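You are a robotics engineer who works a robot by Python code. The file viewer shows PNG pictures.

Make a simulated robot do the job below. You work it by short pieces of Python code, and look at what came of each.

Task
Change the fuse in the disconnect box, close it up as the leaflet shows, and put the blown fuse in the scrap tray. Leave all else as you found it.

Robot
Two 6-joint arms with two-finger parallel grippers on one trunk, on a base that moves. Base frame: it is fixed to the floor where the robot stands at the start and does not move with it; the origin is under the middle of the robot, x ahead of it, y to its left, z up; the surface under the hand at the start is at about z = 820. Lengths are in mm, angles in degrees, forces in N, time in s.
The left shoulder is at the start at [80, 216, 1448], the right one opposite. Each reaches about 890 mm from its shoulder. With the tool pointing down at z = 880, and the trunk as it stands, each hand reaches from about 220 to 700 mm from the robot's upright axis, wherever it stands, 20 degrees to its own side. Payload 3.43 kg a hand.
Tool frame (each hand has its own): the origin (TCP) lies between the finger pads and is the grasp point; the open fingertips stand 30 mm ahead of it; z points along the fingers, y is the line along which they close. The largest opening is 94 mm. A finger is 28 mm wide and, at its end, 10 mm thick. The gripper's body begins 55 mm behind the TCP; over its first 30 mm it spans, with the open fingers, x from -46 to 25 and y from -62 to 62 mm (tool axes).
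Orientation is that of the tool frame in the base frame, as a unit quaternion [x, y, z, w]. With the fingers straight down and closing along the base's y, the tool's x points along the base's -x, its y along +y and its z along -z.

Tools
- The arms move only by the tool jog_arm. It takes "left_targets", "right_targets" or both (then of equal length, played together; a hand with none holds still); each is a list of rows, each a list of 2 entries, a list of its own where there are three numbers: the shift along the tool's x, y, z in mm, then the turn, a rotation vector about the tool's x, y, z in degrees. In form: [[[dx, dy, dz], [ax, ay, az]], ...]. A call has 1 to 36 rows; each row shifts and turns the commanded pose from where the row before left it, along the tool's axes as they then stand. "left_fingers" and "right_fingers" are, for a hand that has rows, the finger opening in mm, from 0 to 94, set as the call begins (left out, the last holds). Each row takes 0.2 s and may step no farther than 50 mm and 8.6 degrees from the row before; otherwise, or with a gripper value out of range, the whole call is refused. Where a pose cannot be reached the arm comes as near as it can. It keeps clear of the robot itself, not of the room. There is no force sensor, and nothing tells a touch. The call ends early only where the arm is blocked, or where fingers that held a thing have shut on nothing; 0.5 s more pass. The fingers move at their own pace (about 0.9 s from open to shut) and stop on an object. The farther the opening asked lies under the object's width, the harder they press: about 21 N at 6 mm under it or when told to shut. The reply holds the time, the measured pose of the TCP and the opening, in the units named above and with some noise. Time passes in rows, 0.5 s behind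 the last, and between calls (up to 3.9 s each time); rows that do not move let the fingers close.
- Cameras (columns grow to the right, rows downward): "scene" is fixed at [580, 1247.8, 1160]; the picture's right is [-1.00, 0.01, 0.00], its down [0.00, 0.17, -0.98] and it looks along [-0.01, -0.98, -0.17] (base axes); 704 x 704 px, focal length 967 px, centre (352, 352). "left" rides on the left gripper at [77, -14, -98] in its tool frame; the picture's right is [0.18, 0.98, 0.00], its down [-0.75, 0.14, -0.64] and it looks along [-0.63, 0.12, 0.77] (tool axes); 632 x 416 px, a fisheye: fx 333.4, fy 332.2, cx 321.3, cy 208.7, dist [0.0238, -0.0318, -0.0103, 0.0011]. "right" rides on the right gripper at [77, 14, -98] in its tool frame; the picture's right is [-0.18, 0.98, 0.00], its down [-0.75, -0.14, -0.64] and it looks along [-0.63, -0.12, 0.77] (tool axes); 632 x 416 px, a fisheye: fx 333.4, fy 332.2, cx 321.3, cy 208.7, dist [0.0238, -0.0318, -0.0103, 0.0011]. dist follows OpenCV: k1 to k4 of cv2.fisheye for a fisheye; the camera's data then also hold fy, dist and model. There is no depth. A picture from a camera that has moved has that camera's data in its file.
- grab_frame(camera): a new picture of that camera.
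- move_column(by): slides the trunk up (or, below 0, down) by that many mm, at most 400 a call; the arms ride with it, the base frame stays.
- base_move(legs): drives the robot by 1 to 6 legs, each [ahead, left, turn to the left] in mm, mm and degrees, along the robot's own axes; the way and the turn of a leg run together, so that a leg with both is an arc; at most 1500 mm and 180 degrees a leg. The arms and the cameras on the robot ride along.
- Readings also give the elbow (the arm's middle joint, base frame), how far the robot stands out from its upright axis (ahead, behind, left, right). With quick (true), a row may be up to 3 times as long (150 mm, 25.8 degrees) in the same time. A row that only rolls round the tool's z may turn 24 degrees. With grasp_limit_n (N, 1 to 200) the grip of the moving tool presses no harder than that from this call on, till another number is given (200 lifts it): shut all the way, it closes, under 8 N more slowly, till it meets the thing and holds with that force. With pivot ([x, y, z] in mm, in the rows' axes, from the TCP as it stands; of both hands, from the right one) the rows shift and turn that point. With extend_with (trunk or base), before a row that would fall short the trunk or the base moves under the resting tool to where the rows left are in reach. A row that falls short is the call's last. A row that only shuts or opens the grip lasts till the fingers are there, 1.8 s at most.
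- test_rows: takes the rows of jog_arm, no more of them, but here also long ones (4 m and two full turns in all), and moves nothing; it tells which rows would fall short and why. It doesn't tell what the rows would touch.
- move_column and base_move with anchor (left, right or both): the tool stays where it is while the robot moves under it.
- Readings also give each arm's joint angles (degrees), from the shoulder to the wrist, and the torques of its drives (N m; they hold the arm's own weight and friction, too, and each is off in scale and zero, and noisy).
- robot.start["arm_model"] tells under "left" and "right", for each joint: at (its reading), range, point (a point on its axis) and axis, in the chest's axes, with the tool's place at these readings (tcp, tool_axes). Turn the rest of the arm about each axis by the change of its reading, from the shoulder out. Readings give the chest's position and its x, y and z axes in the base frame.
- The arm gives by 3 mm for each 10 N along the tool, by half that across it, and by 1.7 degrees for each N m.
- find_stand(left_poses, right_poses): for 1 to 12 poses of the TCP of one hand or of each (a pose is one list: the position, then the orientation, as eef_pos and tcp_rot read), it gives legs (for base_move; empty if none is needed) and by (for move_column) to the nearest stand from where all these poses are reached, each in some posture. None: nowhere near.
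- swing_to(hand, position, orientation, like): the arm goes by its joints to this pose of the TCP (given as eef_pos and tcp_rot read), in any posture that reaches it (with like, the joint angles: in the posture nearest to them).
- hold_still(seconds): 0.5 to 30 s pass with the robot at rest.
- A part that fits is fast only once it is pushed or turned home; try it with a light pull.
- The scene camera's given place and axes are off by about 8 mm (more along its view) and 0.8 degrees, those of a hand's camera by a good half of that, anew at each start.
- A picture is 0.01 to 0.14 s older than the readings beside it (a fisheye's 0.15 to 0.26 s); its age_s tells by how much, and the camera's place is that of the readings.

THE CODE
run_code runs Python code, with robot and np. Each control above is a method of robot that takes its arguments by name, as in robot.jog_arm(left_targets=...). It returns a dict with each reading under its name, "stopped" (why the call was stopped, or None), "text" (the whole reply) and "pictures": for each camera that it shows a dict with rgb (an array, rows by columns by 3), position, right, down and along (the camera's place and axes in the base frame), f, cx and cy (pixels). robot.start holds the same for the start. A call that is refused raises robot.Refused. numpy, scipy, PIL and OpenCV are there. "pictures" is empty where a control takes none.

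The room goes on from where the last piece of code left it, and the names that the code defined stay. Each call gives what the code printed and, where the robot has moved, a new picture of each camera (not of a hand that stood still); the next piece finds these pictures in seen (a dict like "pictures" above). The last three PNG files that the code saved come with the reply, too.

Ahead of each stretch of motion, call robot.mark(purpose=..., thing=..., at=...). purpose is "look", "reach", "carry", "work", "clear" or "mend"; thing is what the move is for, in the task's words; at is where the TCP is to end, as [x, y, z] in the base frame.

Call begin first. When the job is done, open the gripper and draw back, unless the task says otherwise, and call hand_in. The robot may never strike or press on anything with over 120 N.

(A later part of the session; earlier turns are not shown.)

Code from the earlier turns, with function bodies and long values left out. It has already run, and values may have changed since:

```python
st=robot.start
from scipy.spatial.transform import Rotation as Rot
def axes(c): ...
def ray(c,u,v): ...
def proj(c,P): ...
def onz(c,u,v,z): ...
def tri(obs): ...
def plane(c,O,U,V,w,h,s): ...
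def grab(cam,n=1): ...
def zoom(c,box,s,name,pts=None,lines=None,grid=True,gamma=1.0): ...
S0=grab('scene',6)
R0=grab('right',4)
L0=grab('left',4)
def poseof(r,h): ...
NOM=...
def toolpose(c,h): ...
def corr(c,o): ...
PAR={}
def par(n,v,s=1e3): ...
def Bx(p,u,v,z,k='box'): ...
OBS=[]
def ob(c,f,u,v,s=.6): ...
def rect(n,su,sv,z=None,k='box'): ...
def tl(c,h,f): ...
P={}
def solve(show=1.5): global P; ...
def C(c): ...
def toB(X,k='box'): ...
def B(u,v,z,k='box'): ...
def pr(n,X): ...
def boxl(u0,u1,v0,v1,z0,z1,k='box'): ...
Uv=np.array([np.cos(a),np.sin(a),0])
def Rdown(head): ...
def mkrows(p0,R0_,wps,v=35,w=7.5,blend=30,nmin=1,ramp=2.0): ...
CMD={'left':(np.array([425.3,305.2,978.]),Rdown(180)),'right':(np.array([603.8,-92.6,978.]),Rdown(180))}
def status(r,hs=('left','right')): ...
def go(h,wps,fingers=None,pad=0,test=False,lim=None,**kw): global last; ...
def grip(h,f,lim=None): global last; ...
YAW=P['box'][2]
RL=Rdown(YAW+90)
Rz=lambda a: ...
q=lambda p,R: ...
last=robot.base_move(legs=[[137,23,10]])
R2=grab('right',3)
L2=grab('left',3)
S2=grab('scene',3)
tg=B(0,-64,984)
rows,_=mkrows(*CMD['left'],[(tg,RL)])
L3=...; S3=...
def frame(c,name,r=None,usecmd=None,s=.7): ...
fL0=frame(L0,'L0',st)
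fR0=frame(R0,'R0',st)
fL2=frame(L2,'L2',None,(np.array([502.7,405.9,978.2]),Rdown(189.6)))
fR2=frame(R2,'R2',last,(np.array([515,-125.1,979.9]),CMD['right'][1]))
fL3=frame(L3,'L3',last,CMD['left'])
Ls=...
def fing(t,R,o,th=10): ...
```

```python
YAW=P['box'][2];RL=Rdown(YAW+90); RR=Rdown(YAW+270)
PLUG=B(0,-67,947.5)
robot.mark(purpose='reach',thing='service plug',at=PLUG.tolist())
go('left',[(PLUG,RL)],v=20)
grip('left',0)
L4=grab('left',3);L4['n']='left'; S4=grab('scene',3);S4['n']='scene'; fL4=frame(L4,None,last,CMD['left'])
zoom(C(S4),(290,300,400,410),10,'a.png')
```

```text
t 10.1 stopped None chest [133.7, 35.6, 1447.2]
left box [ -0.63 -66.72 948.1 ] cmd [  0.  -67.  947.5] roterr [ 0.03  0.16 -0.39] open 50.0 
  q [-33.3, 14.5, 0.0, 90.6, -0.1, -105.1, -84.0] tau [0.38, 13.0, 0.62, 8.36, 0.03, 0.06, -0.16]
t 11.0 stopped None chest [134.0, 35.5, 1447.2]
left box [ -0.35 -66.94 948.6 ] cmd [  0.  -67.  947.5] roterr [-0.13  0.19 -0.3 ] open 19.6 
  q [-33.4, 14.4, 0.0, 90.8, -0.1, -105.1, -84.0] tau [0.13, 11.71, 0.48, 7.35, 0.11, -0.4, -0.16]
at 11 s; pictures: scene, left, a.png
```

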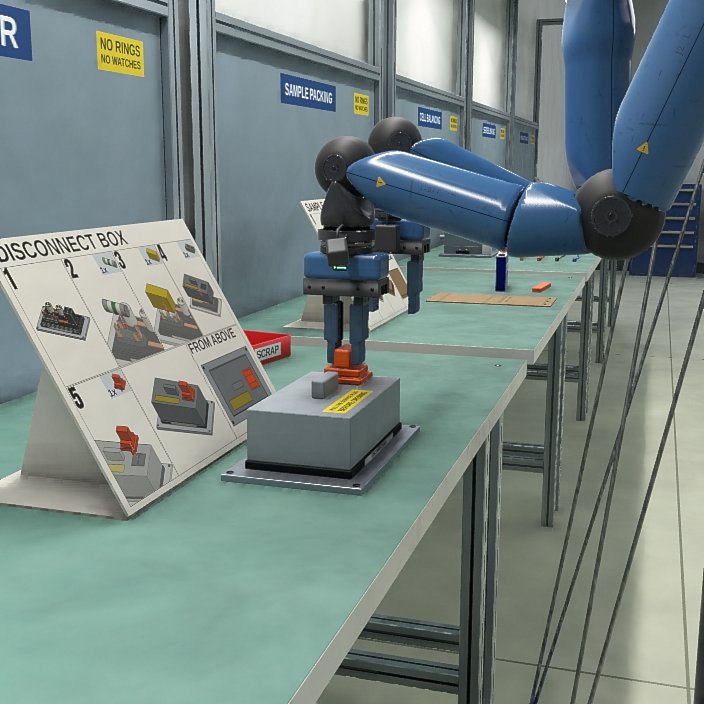

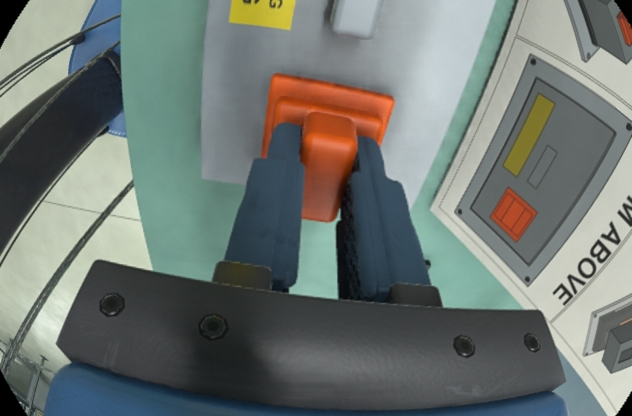

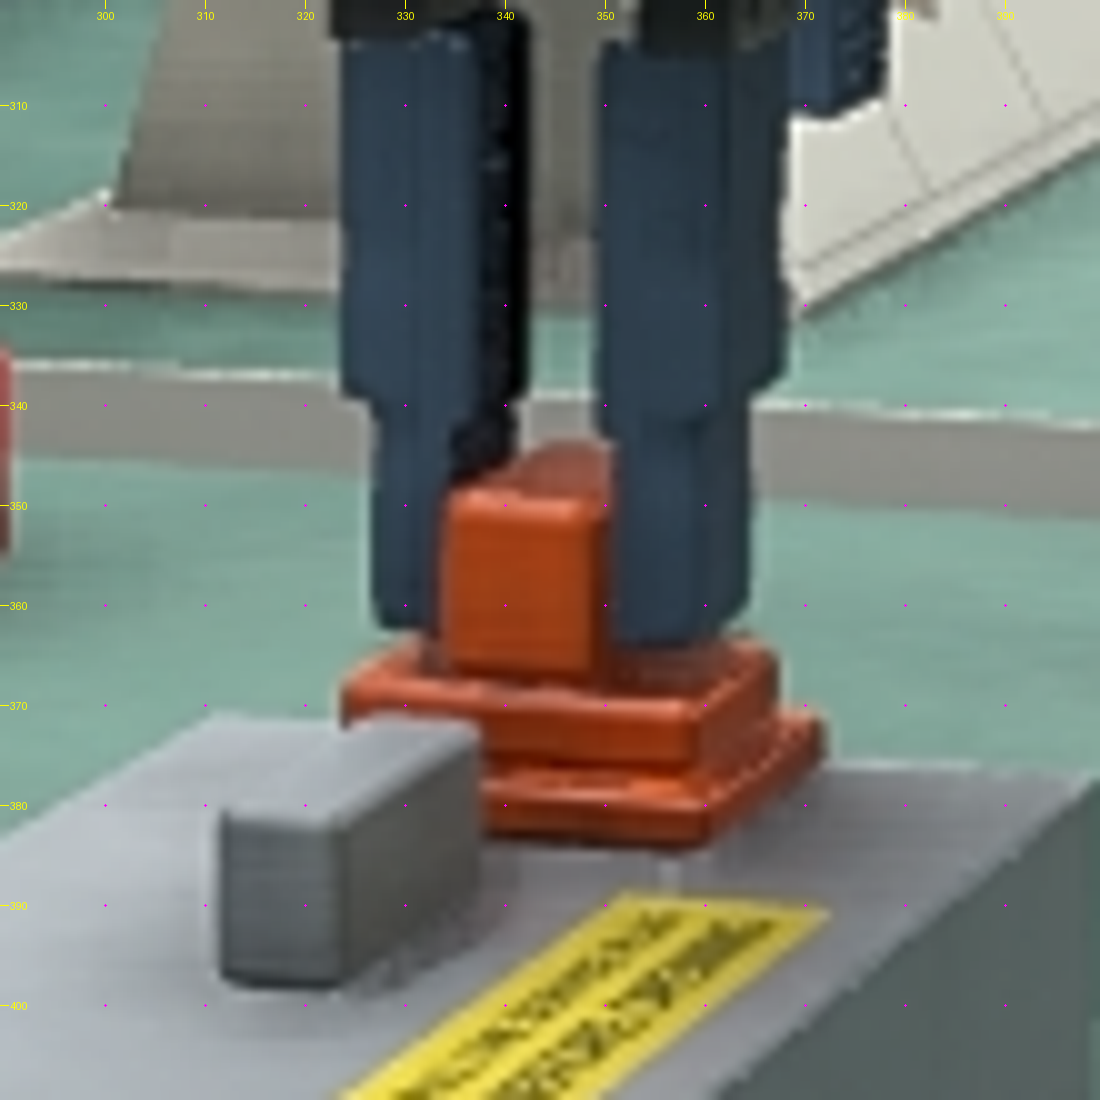

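```python
up=PLUG+[0,0,50]
go('left',[(PLUG+[0,0,16],RL,6),(up,RL,14)],test=True)
robot.mark(purpose='work',thing='service plug',at=up.tolist())
go('left',[(PLUG+[0,0,16],RL,6),(up,RL,14)],ramp=1)
L5=grab('left',3);L5['n']='left'; S5=grab('scene',3);S5['n']='scene'; fL5=frame(L5,None,last,CMD['left'])
zoom(C(S5),(290,280,400,410),10,'a.png')
```

```text
8 every row is in reach
t 12.9 stopped None chest [133.7, 35.6, 1447.2]
left box [ -1.79 -68.67 999.  ] cmd [  0.  -67.  997.5] roterr [ 0.03  0.16 -0.39] open 19.6 
  q [-33.5, 16.3, 0.0, 97.3, -0.1, -113.6, -83.9] tau [0.38, 12.99, 0.64, 9.12, 0.06, -0.08, -0.2]
at 13 s; pictures: scene, left, a.png
```

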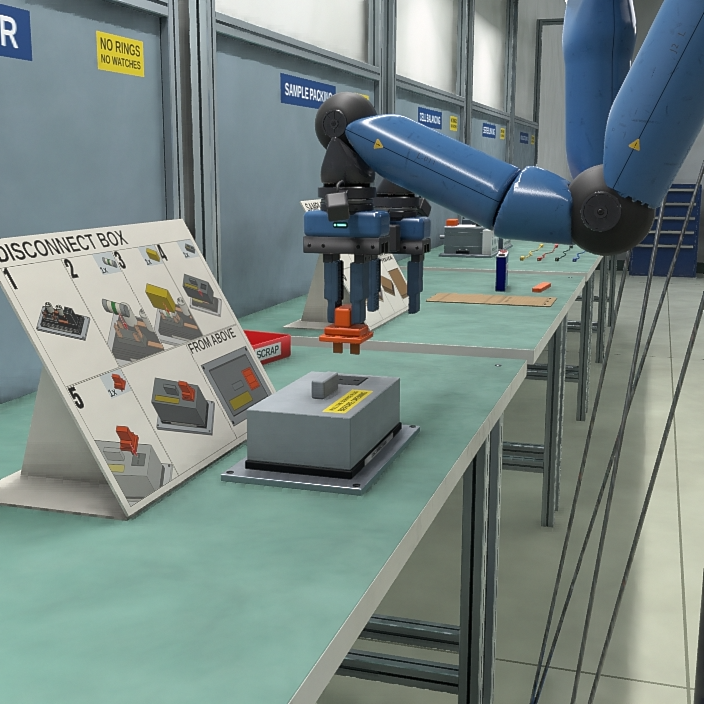

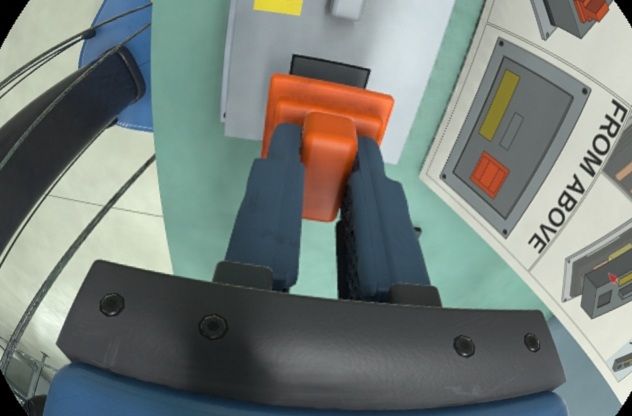

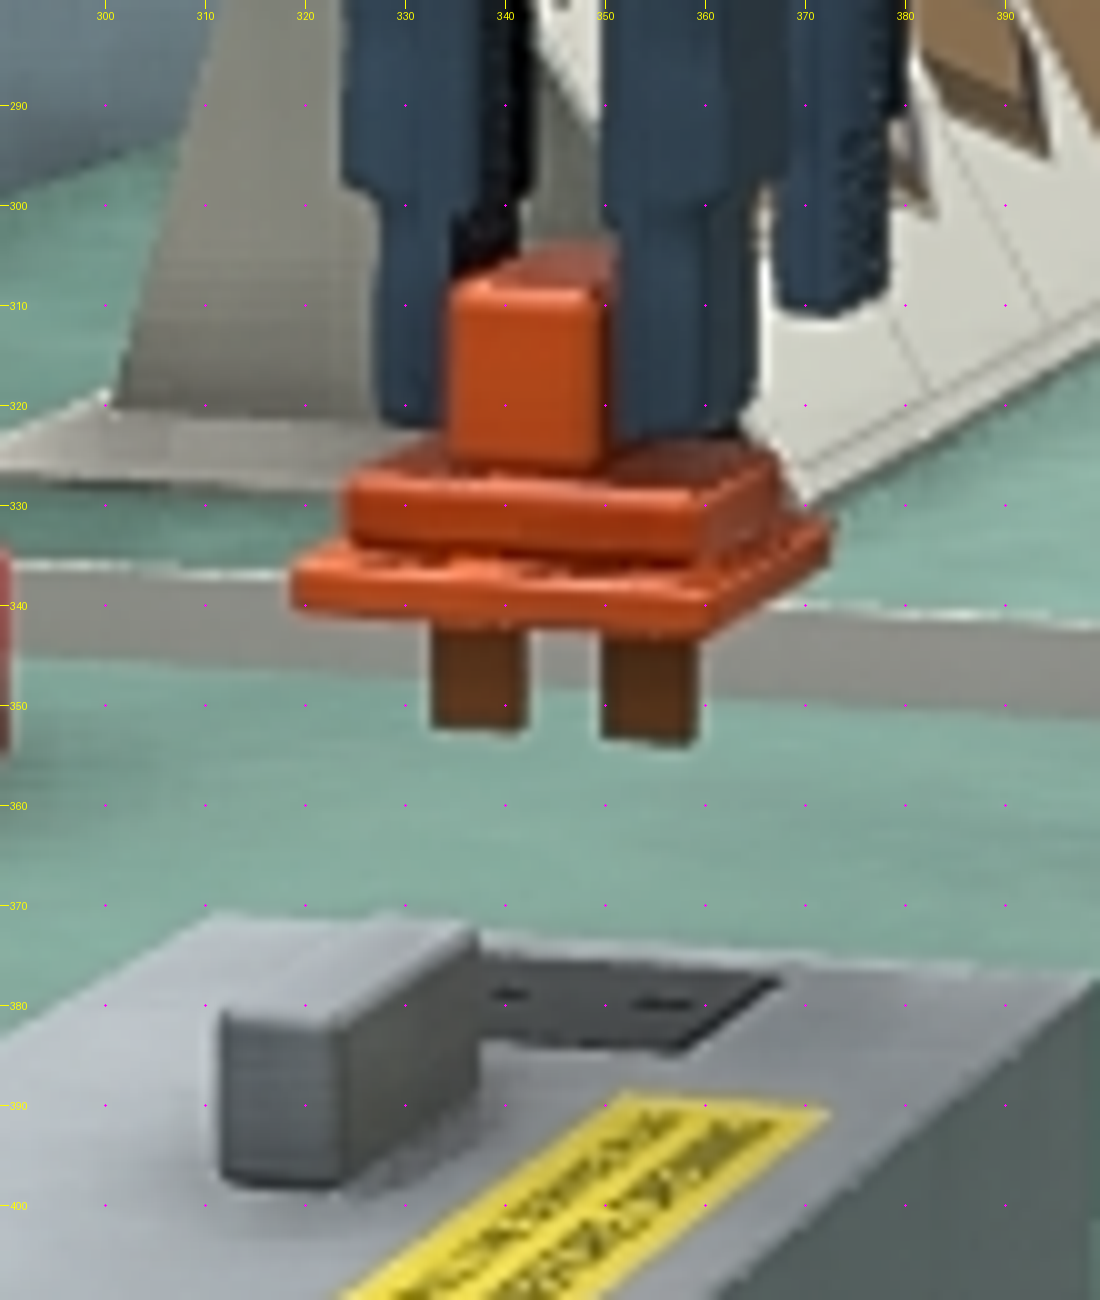

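```python
print([toB(toolpose(c,'left')[0]) for c in (L3,L4,L5)])
def sync(h,cs=(),wc=1):
    ts=[poseof(last,h)]+[toolpose(c,h) for c in cs]+[CMD[h]]*wc
    CMD[h]=(np.mean([a[0] for a in ts],0),Rot.from_matrix(np.array([a[1] for a in ts])).mean().as_matrix())
def go2(wl,wr,lf=None,rf=None,test=False,**kw):
    global last
    n=max(len(mkrows(*CMD['left'],wl,**kw)[0]),len(mkrows(*CMD['right'],wr,**kw)[0]))
    a,ea=mkrows(*CMD['left'],wl,nmin=n,**kw);b,eb=mkrows(*CMD['right'],wr,nmin=n,**kw)
    t=robot.test_rows(left_targets=a,right_targets=b)['text'];print(n,t)
    if test: return
    assert 'every row' in t
    args=dict(left_targets=a,right_targets=b)
    if lf is not None: args['left_fingers']=lf
    if rf is not None: args['right_fingers']=rf
    last=robot.jog_arm(**args);CMD['left']=ea;CMD['right']=eb;status(last)
sync('left',[L5]);sync('right')
z0=last['chest position'][2]
PARK=B(-175,235,1000)
robot.mark(purpose='carry',thing='service plug',at=PARK.tolist())
last=robot.move_column(by=25)
dz=last['chest position'][2]-z0
for h in CMD: CMD[h]=(CMD[h][0]+[0,0,dz],CMD[h][1])
status(last); sync('left');sync('right')
robot.mark(purpose='reach',thing='cover of the disconnect box',at=B(0,10,928.5).tolist())
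go2([(PARK,Rz(-15)@RL)],[(B(0,-40,990),RR),(B(0,9,965),RR)],rf=44)
def snap(name,*hs):
    out=[]
    for h in hs:
        c=grab(h,3);c['n']=h
        if h!='scene':
            sync(h,[c]); f=frame(c,None,last,CMD[h]); f['raw']=c; c=f; print(h,'est',toB(CMD[h][0]),'cam',toB(toolpose(c['raw'],h)[0]))
        globals()[h[0].upper()+name]=c
snap('6','right','left','scene')
Ls=boxl(-P['cov'][0],P['cov'][0],-P['cov'][1],P['cov'][1],837.5,P['cov'][2])+boxl(-7,7,-17,35,895,916)
zoom(C(R6),(160,0,500,260),4,'a.png',lines=Ls)
zoom(C(S6),(260,310,400,430),10,'b.png',lines=Ls+fing(*R6['tool'],44))
```

```text
[array([ -1.4 , -63.51, 982.49]), array([ -2.72, -65.16, 948.04]), array([ -2.22, -66.53, 998.02])]
t 13.9 stopped None chest [132.7, 33.4, 1472.2]
left box [  -1.78  -68.35 1022.6 ] cmd [  -1.34  -67.4  1023.17] roterr [-0.    0.09 -0.22] open 19.6 
  q [-33.4, 16.2, 0.0, 97.3, -0.1, -113.6, -83.9] tau [0.5, 14.06, 0.7, 8.59, 0.06, -0.09, -0.2]
right box [  -3.14 -284.4  1005.4 ] cmd [  -1.47 -284.17 1005.2 ] roterr [-0.1   0.14  0.03] open 49.0 
  q [0.9, -11.4, 0.0, 126.3, -0.2, -114.9, -63.0] tau [-0.24, 5.73, -1.5, 6.17, 0.0, -0.15, -0.17]
12 every row is in reach
t 17.0 stopped None chest [132.5, 33.6, 1472.3]
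left box [-172.1   233.96 1001.4 ] cmd [-175.  235. 1000.] roterr [-0.    0.    0.58] open 19.5 
  q [16.2, 4.5, 0.0, 108.8, 0.1, -113.2, -149.1] tau [0.55, 9.86, 0.44, 8.79, 0.03, 0.04, -0.17]
right box [ -1.16  10.16 964.8 ] cmd [ -0.   9. 965.] roterr [-0.16  0.03 -0.14] open 43.5 
  q [-32.1, 20.4, 0.0, 80.4, 0.1, -100.8, -30.4] tau [-0.22, 16.31, -1.58, 6.24, 0.0, -0.15, -0.21]
right est [ -0.84   9.67 964.68] cam [ -1.35   9.83 964.23]
left est [-173.55  235.01 1000.48] cam [-173.57  236.08 1000.05]
at 17 s; pictures: scene, right, left, a.png, b.png
```

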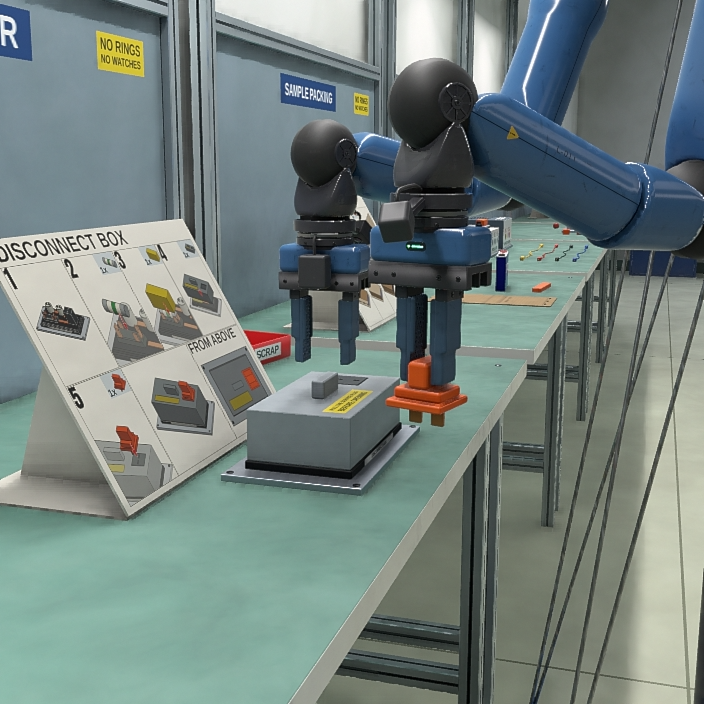

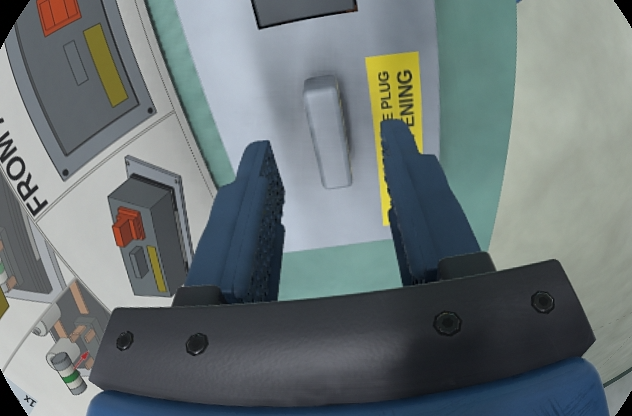

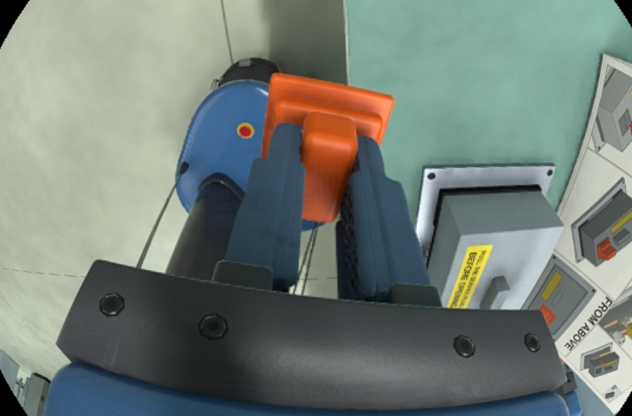

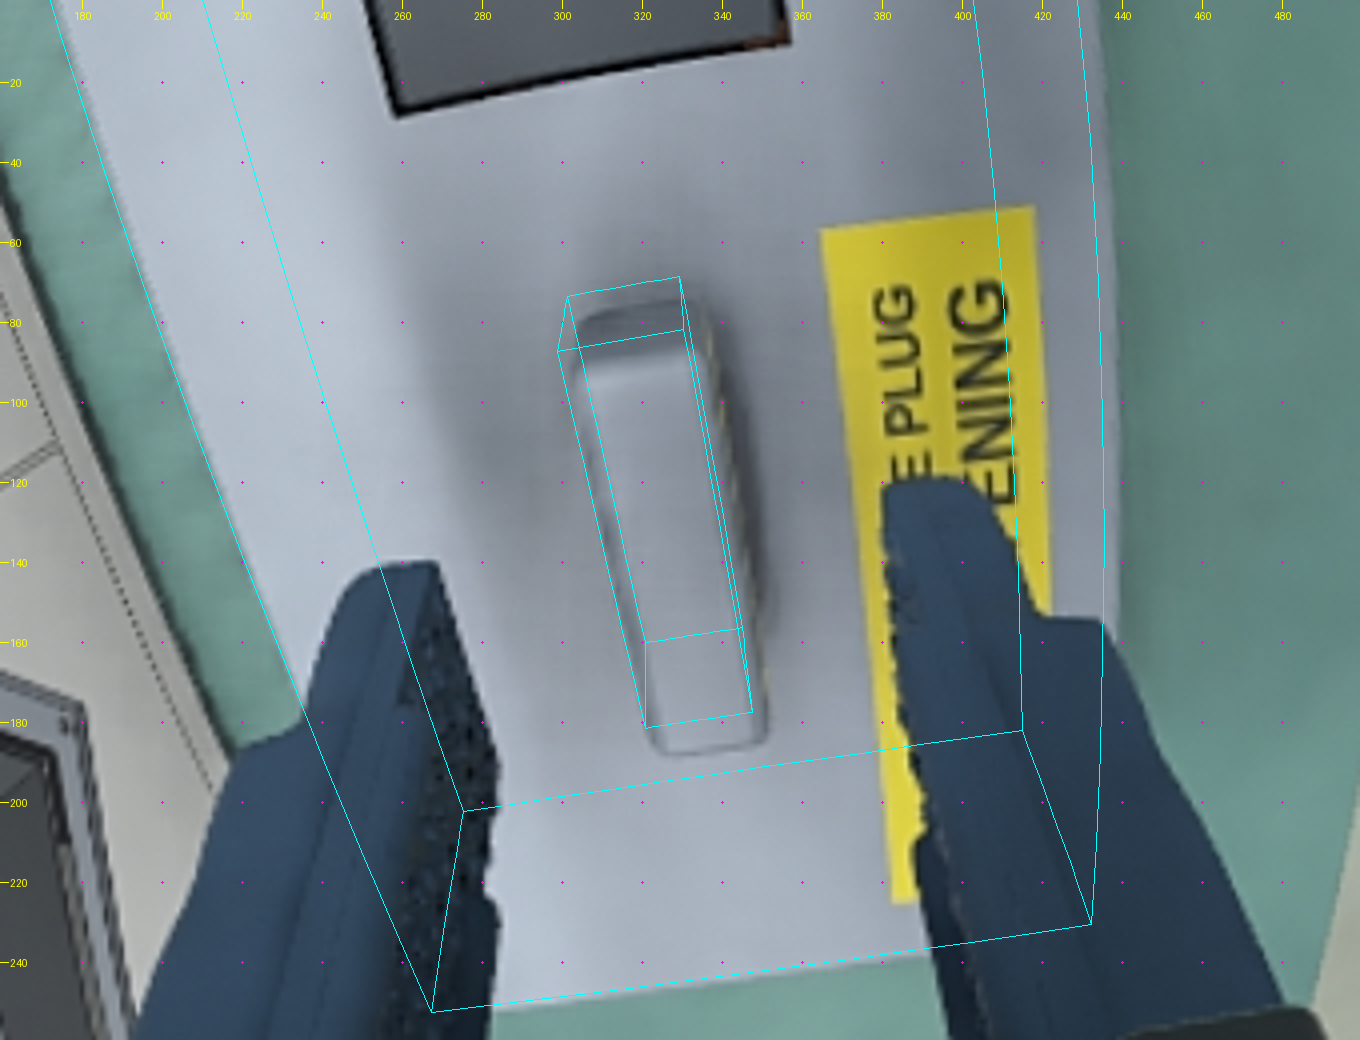

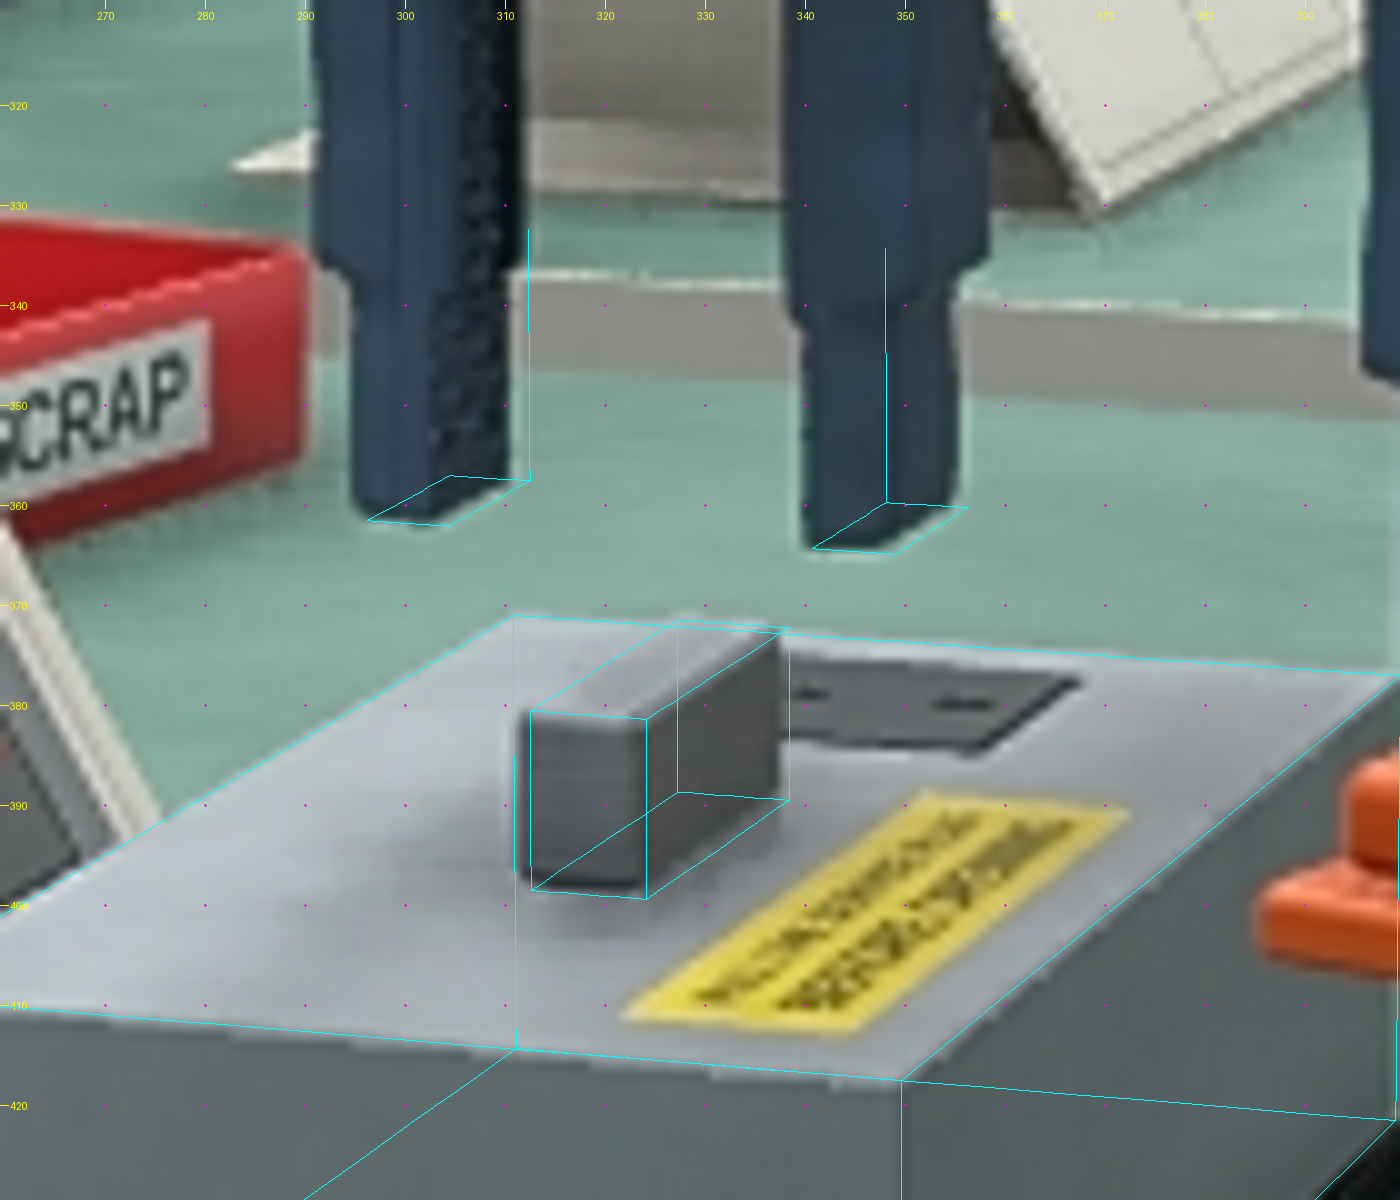

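```python
COV=B(-1.3,4,928.5)
robot.mark(purpose='reach',thing='cover of the disconnect box',at=COV.tolist())
go('right',[(COV,RR)],v=20)
sync('right')
grip('right',0)
snap('7','right','scene')
COVp=CMD['right']
zoom(C(S7),(240,330,420,490),7,'a.png',lines=Ls)
zoom(C(L6),(400,150,580,320),8,'b.png',lines=Ls)
```

```text
t 18.3 stopped None chest [132.6, 33.6, 1472.3]
right box [  2.16   3.15 929.6 ] cmd [ -1.3   4.  928.5] roterr [-0.16  0.03 -0.14] open 43.5 
  q [-31.5, 19.5, 0.0, 75.6, 0.1, -95.1, -31.0] tau [-0.31, 15.33, -1.43, 6.33, 0.01, -0.18, -0.15]
t 19.3 stopped None chest [132.2, 33.8, 1472.2]
right box [  0.93   2.75 929.5 ] cmd [  0.43   3.57 929.05] roterr [-0.01 -0.08 -0.07] open 15.7 
  q [-31.6, 19.2, 0.0, 76.0, 0.1, -95.1, -31.0] tau [0.98, 17.58, -1.5, 6.54, -0.63, 0.27, -0.18]
right est [  0.67   2.94 929.51] cam [  0.66   2.49 929.99]
at 19 s; pictures: scene, right, a.png, b.png
```

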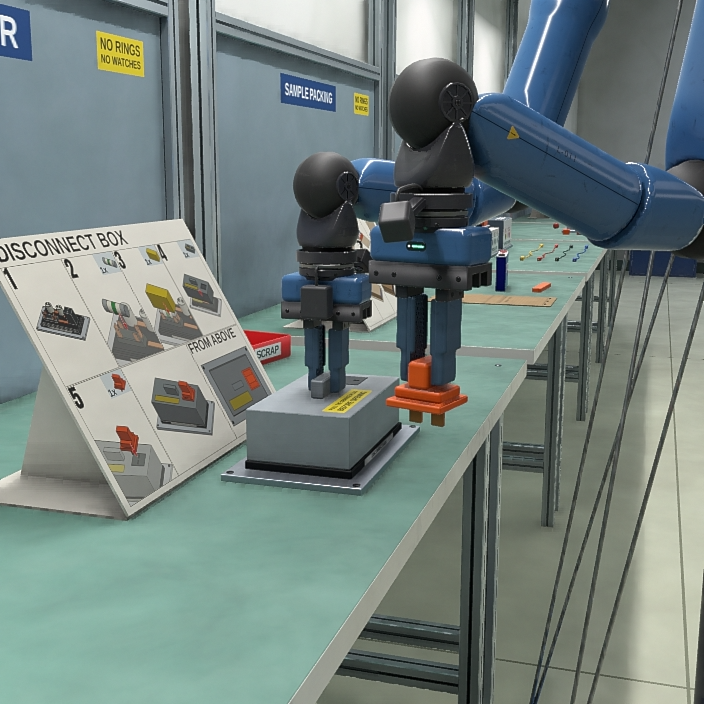

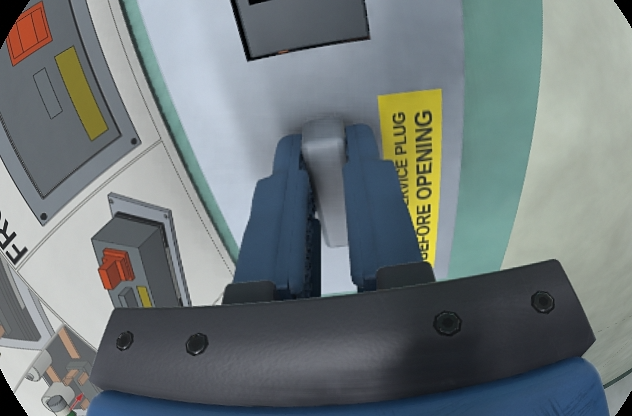

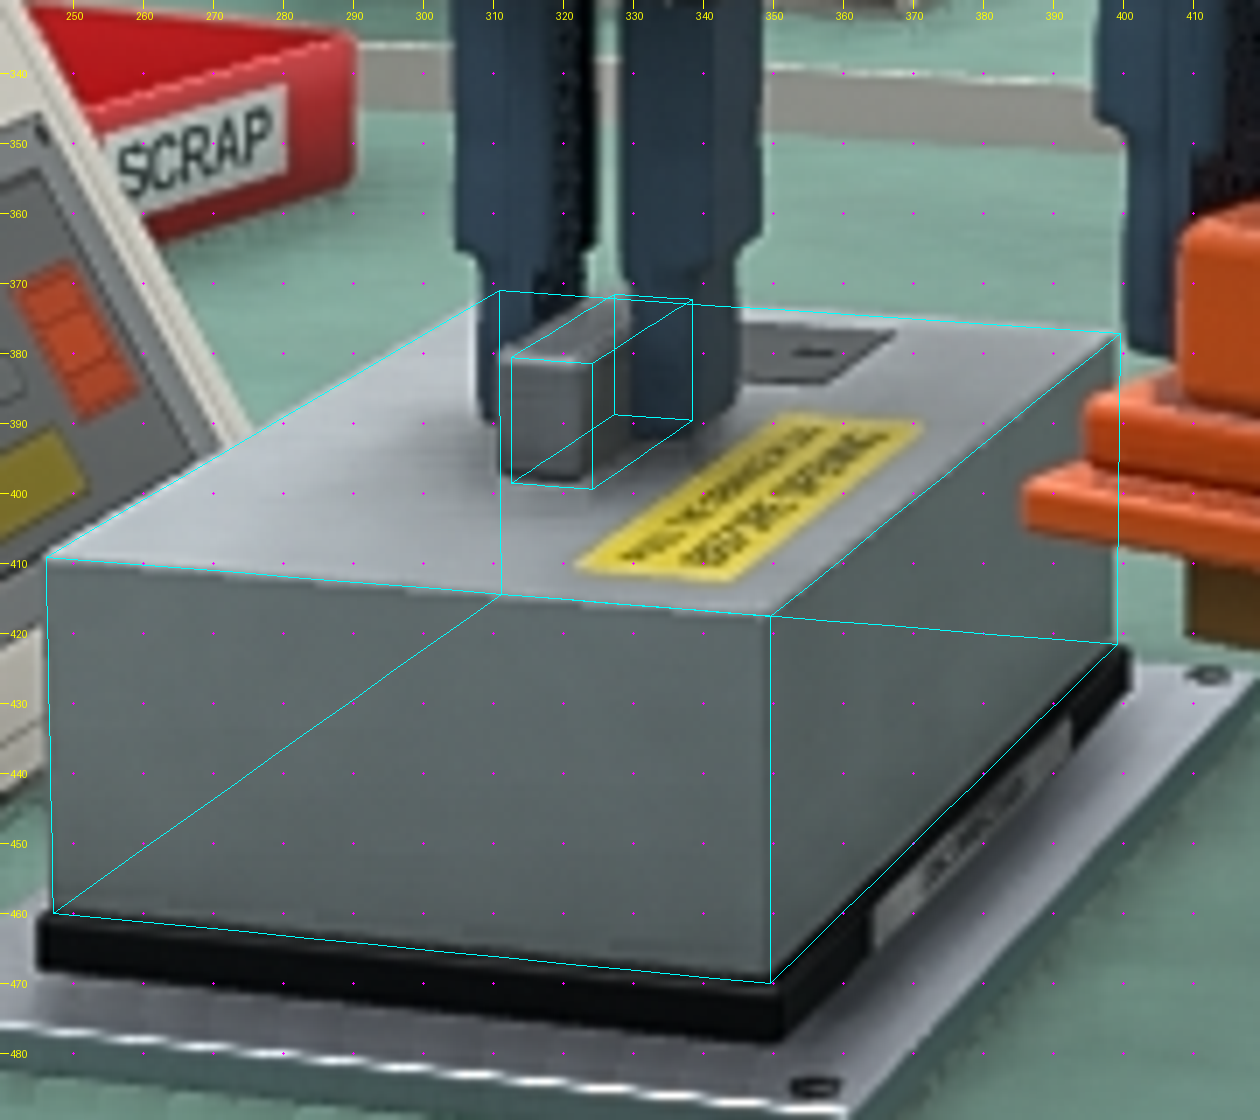

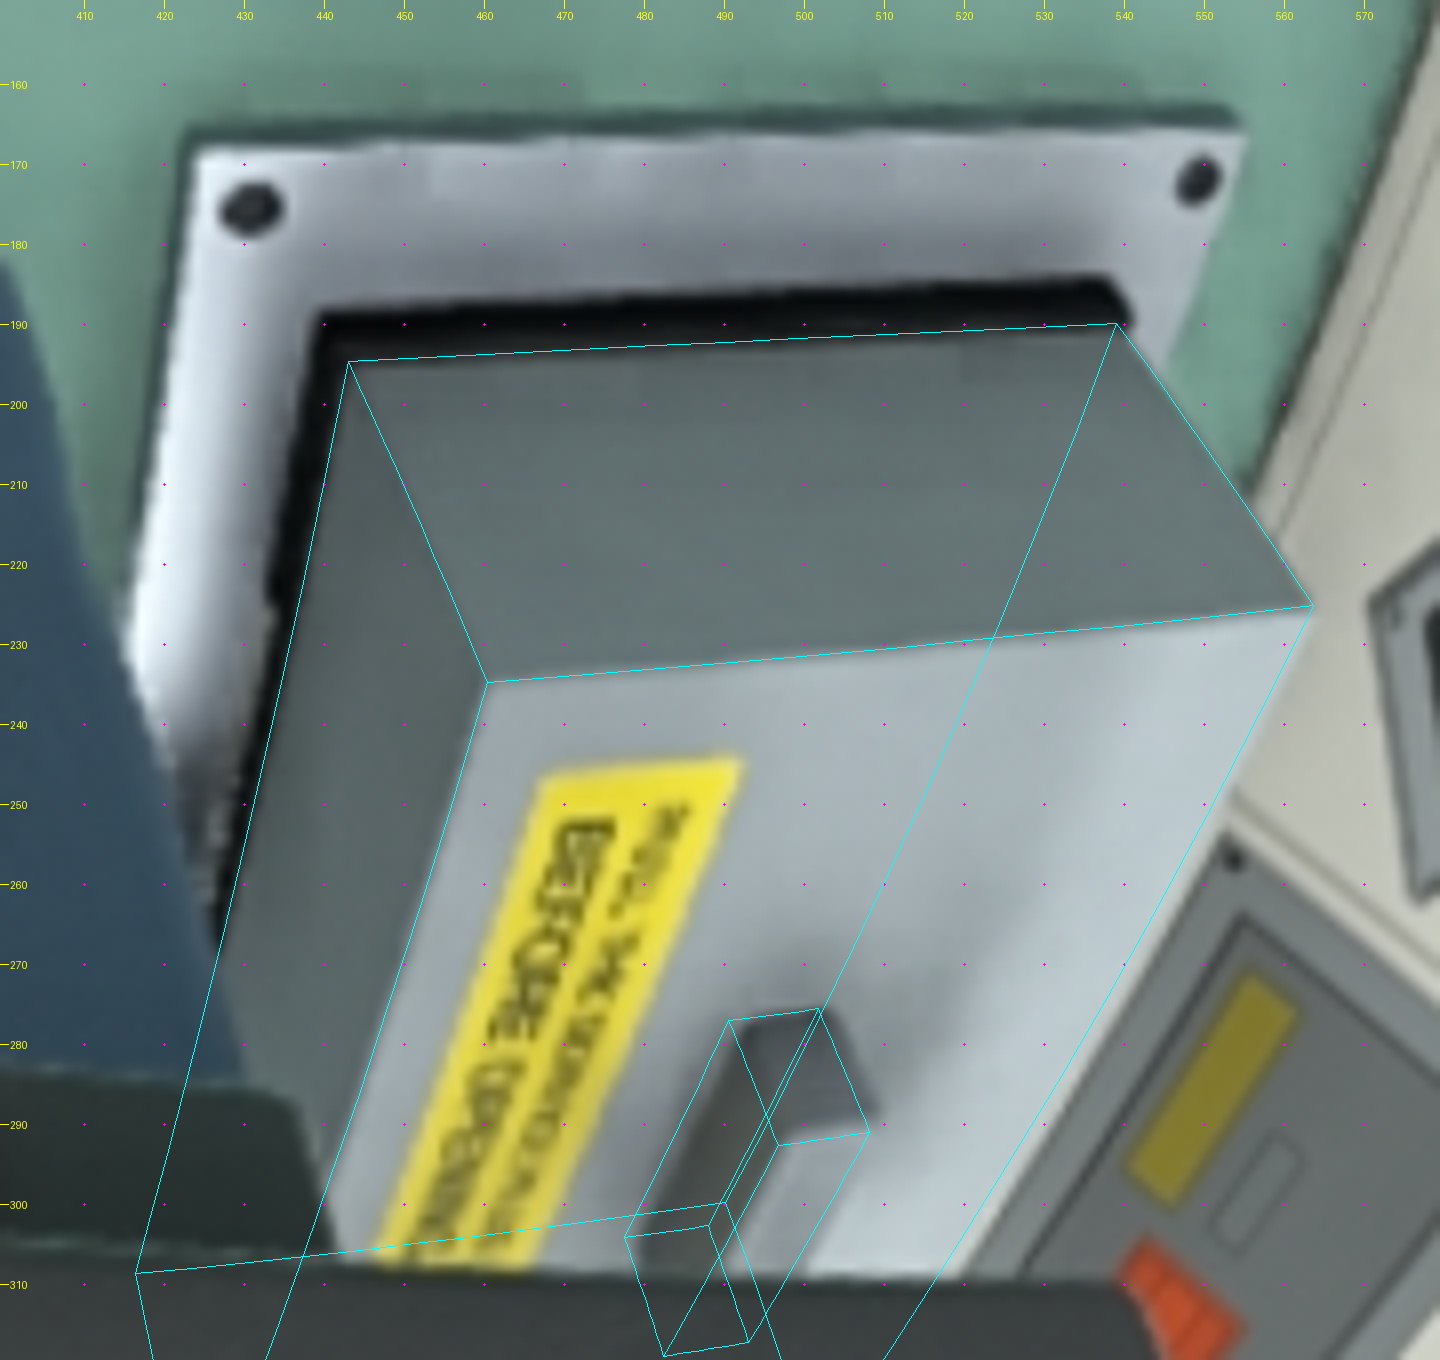

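```python
p0=CMD['right'][0]
up=p0+[0,0,73]-0.5*Uv
robot.mark(purpose='work',thing='cover of the disconnect box',at=up.tolist())
go('right',[(p0+[0,0,14]-0.5*Uv,None,6),(up,None,16)],ramp=1)
snap('8','right','scene','left')
zoom(C(S8),(220,300,430,500),7,'a.png')
zoom(C(L8),(400,150,620,330),6,'b.png',gamma=.7)
CP=B(-25,-290,911)
go('right',[(B(-25,-290,1000),RR),(CP,RR,15)],test=True)
```

```text
t 21.4 stopped None chest [132.8, 33.6, 1472.2]
right box [  -0.4     2.63 1001.8 ] cmd [   0.17    2.93 1002.51] roterr [ 0.19 -0.12  0.1 ] open 15.7 
  q [-31.8, 20.2, 0.0, 87.7, -0.1, -107.7, -30.7] tau [-0.82, 16.92, -1.43, 6.32, -0.02, -0.19, -0.14]
right est [   0.03    3.27 1002.36] cam [   0.33    4.24 1002.78]
left est [-172.87  235.05 1000.64] cam [-173.24  236.07 1000.05]
17 every row is in reach
at 21 s; pictures: scene, right, a.png, b.png
```

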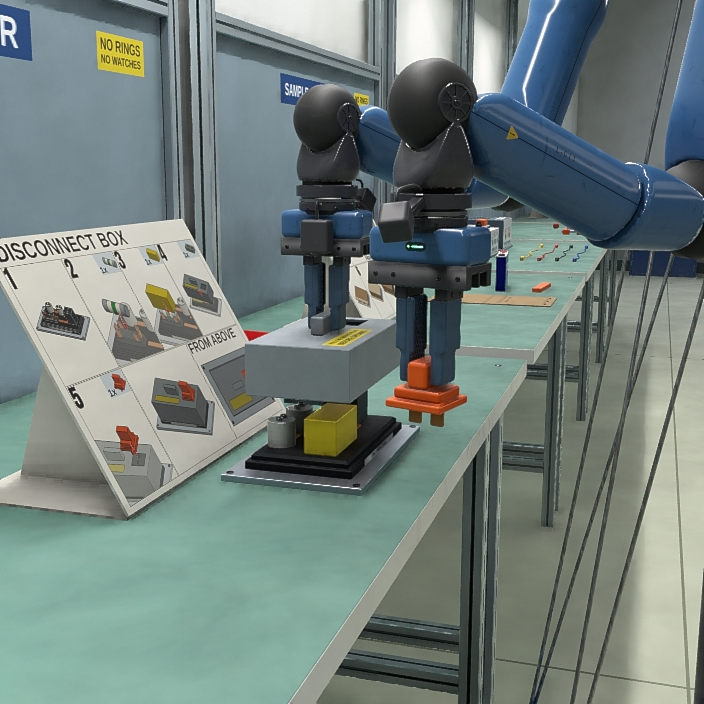

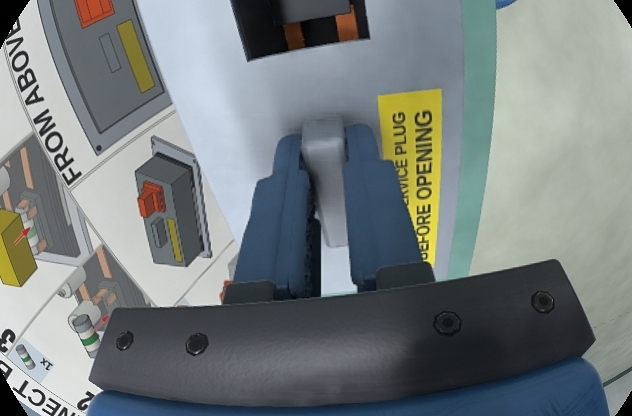

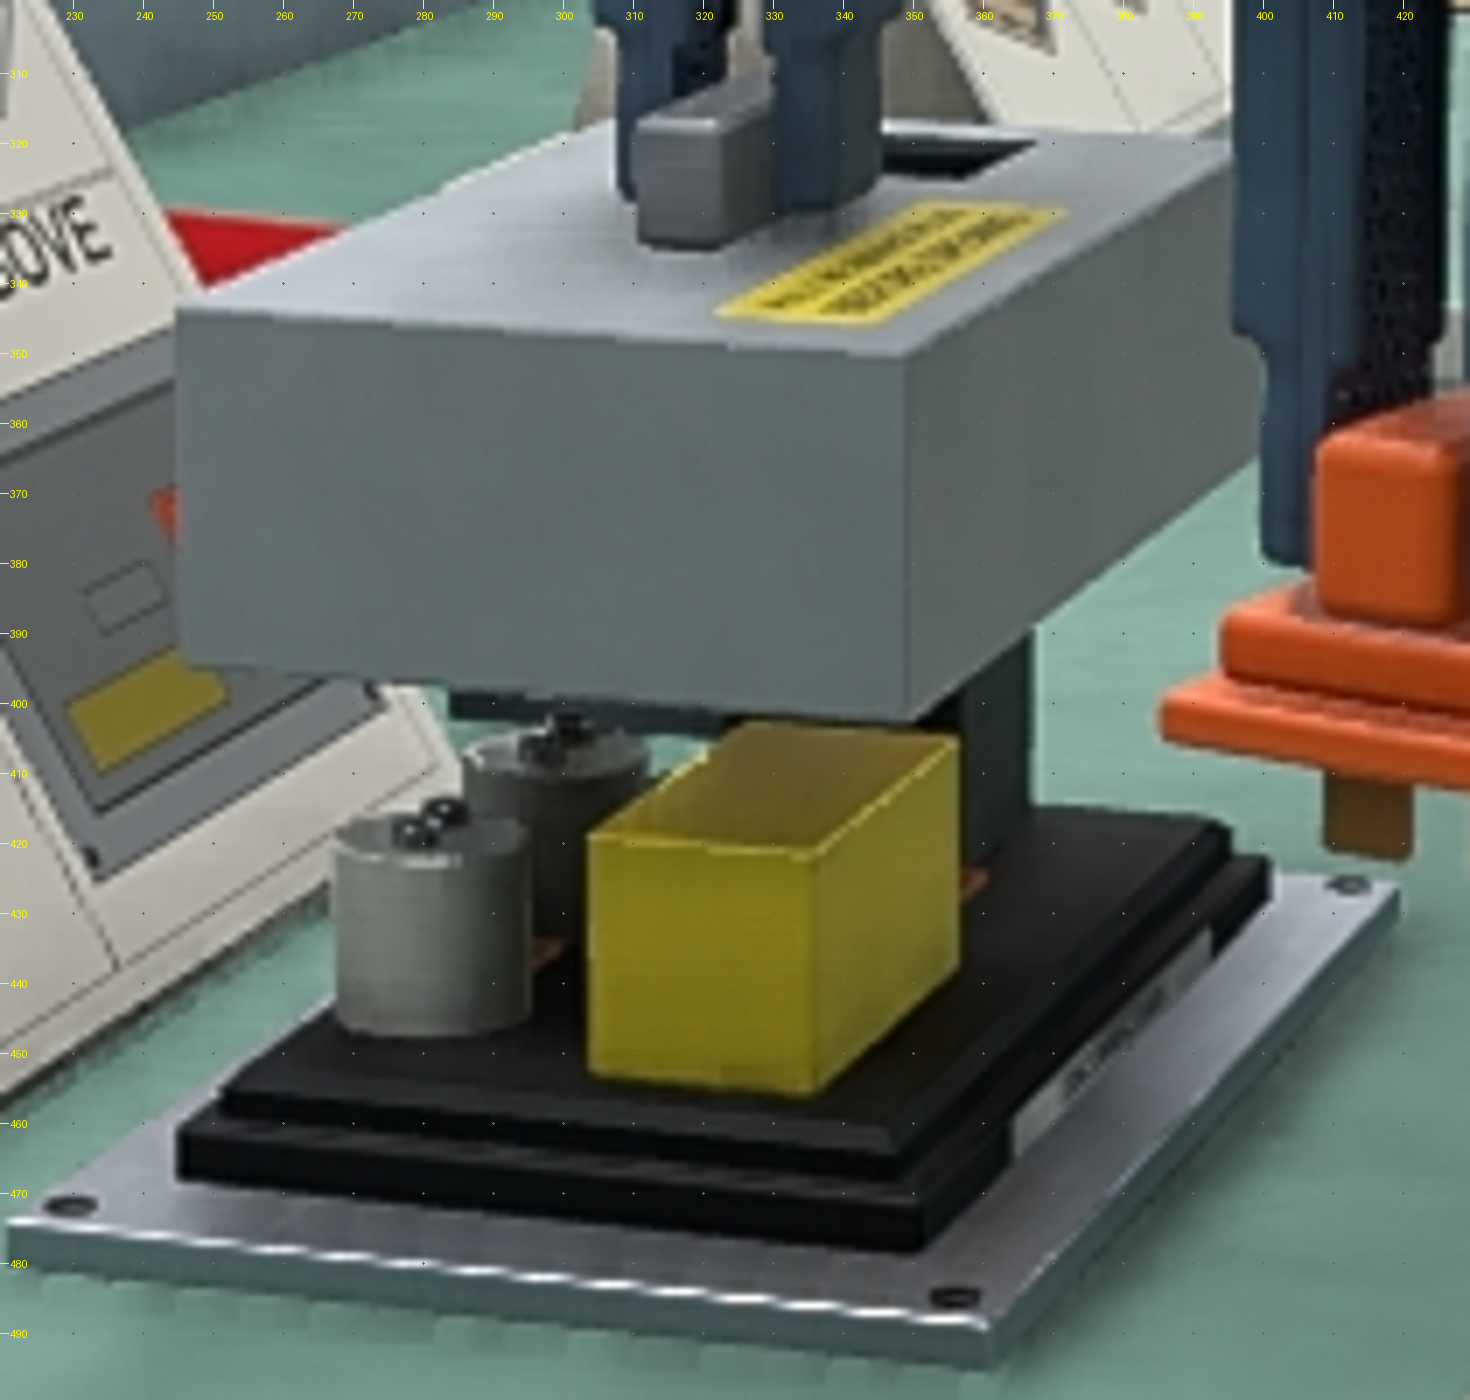

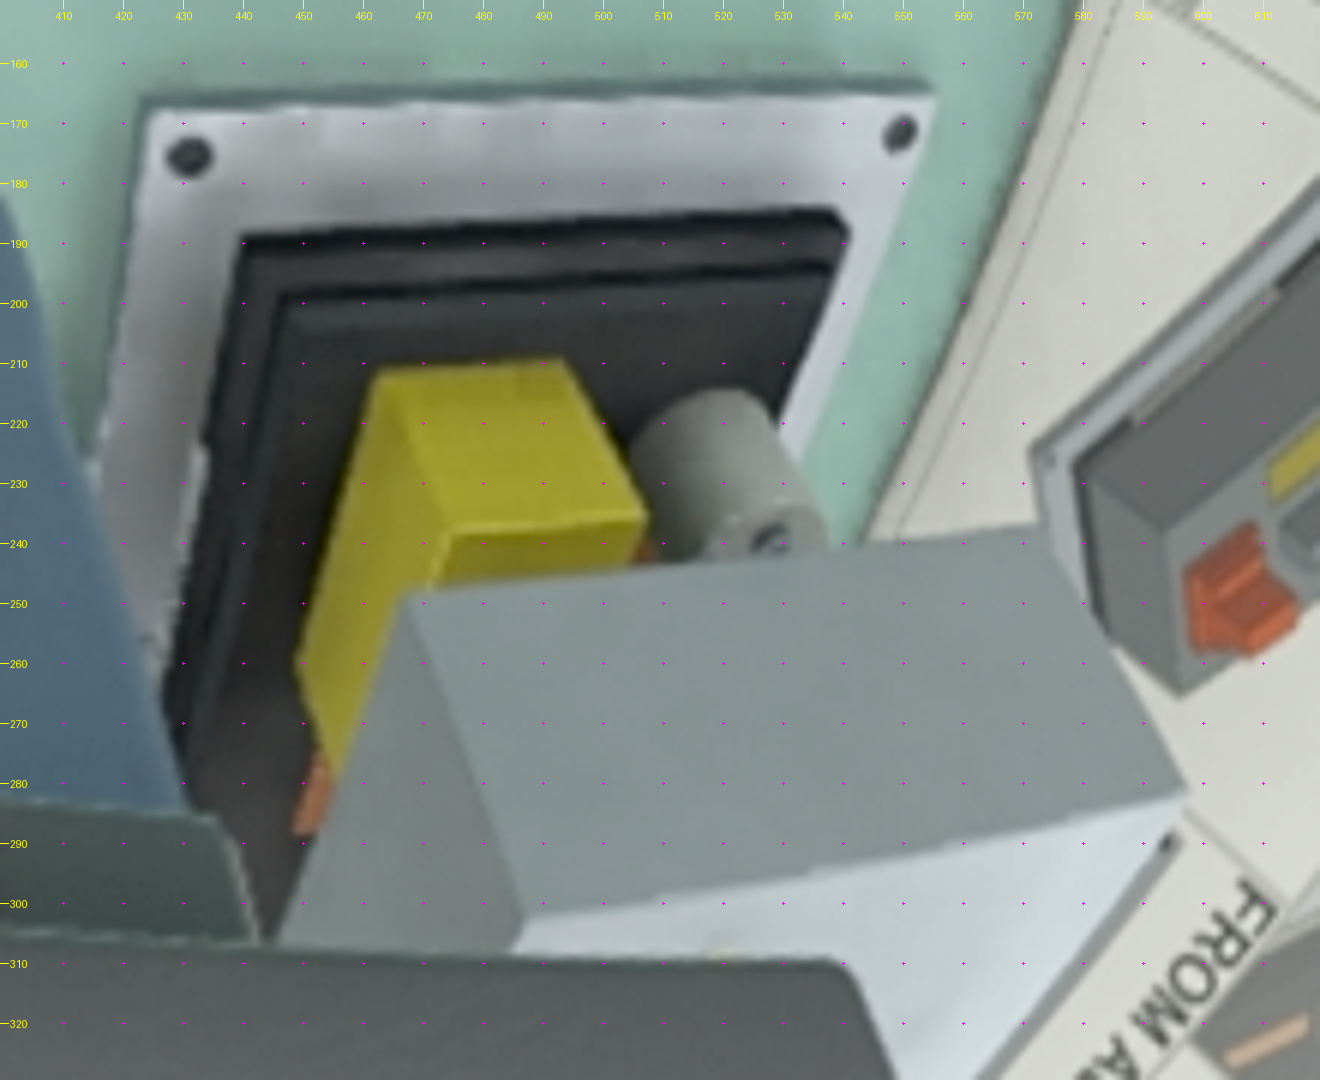

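```python
print('holder corners in scene',[proj(C(S8),Bx(P,a*33.5,49.4,820,'hold')) for a in (1,-1)])
CP=B(-15,-355,911.5)
wp=[(B(-15,-355,1000),RR,45),(CP+[0,0,14],RR,25),(CP,RR,10)]
def chk(h,wp,**kw):
    rows,_=mkrows(*CMD[h],wp,**kw);t=robot.test_rows(**{h+'_targets':rows})['text'];print(len(rows),t);assert 'every row' in t
chk('right',wp,blend=45)
robot.mark(purpose='carry',thing='cover of the disconnect box',at=CP.tolist())
go('right',wp,blend=45)
snap('9','right','scene','left')
zoom(C(S9),(220,300,480,500),6,'a.png')
zoom(C(L9),(400,150,580,320),8,'b.png',gamma=.7)
```

```text
holder corners in scene [array([284.86, 402.14]), array([328.6 , 405.63])]
15 every row is in reach
t 24.7 stopped None chest [132.6, 33.5, 1472.2]
right box [ -18.11 -354.95  912.5 ] cmd [ -15.  -355.   911.5] roterr [ 0.13 -0.19  0.02] open 15.7 
  q [15.2, -20.0, 0.0, 116.2, 0.0, -96.0, -77.8] tau [0.02, 2.81, -1.62, 7.05, 0.01, -0.04, -0.21]
right est [ -17.03 -354.91  912.31] cam [ -17.97 -354.79  912.94]
left est [-172.77  234.81 1000.49] cam [-173.43  235.71  999.74]
at 25 s; pictures: scene, right, a.png, b.png
```

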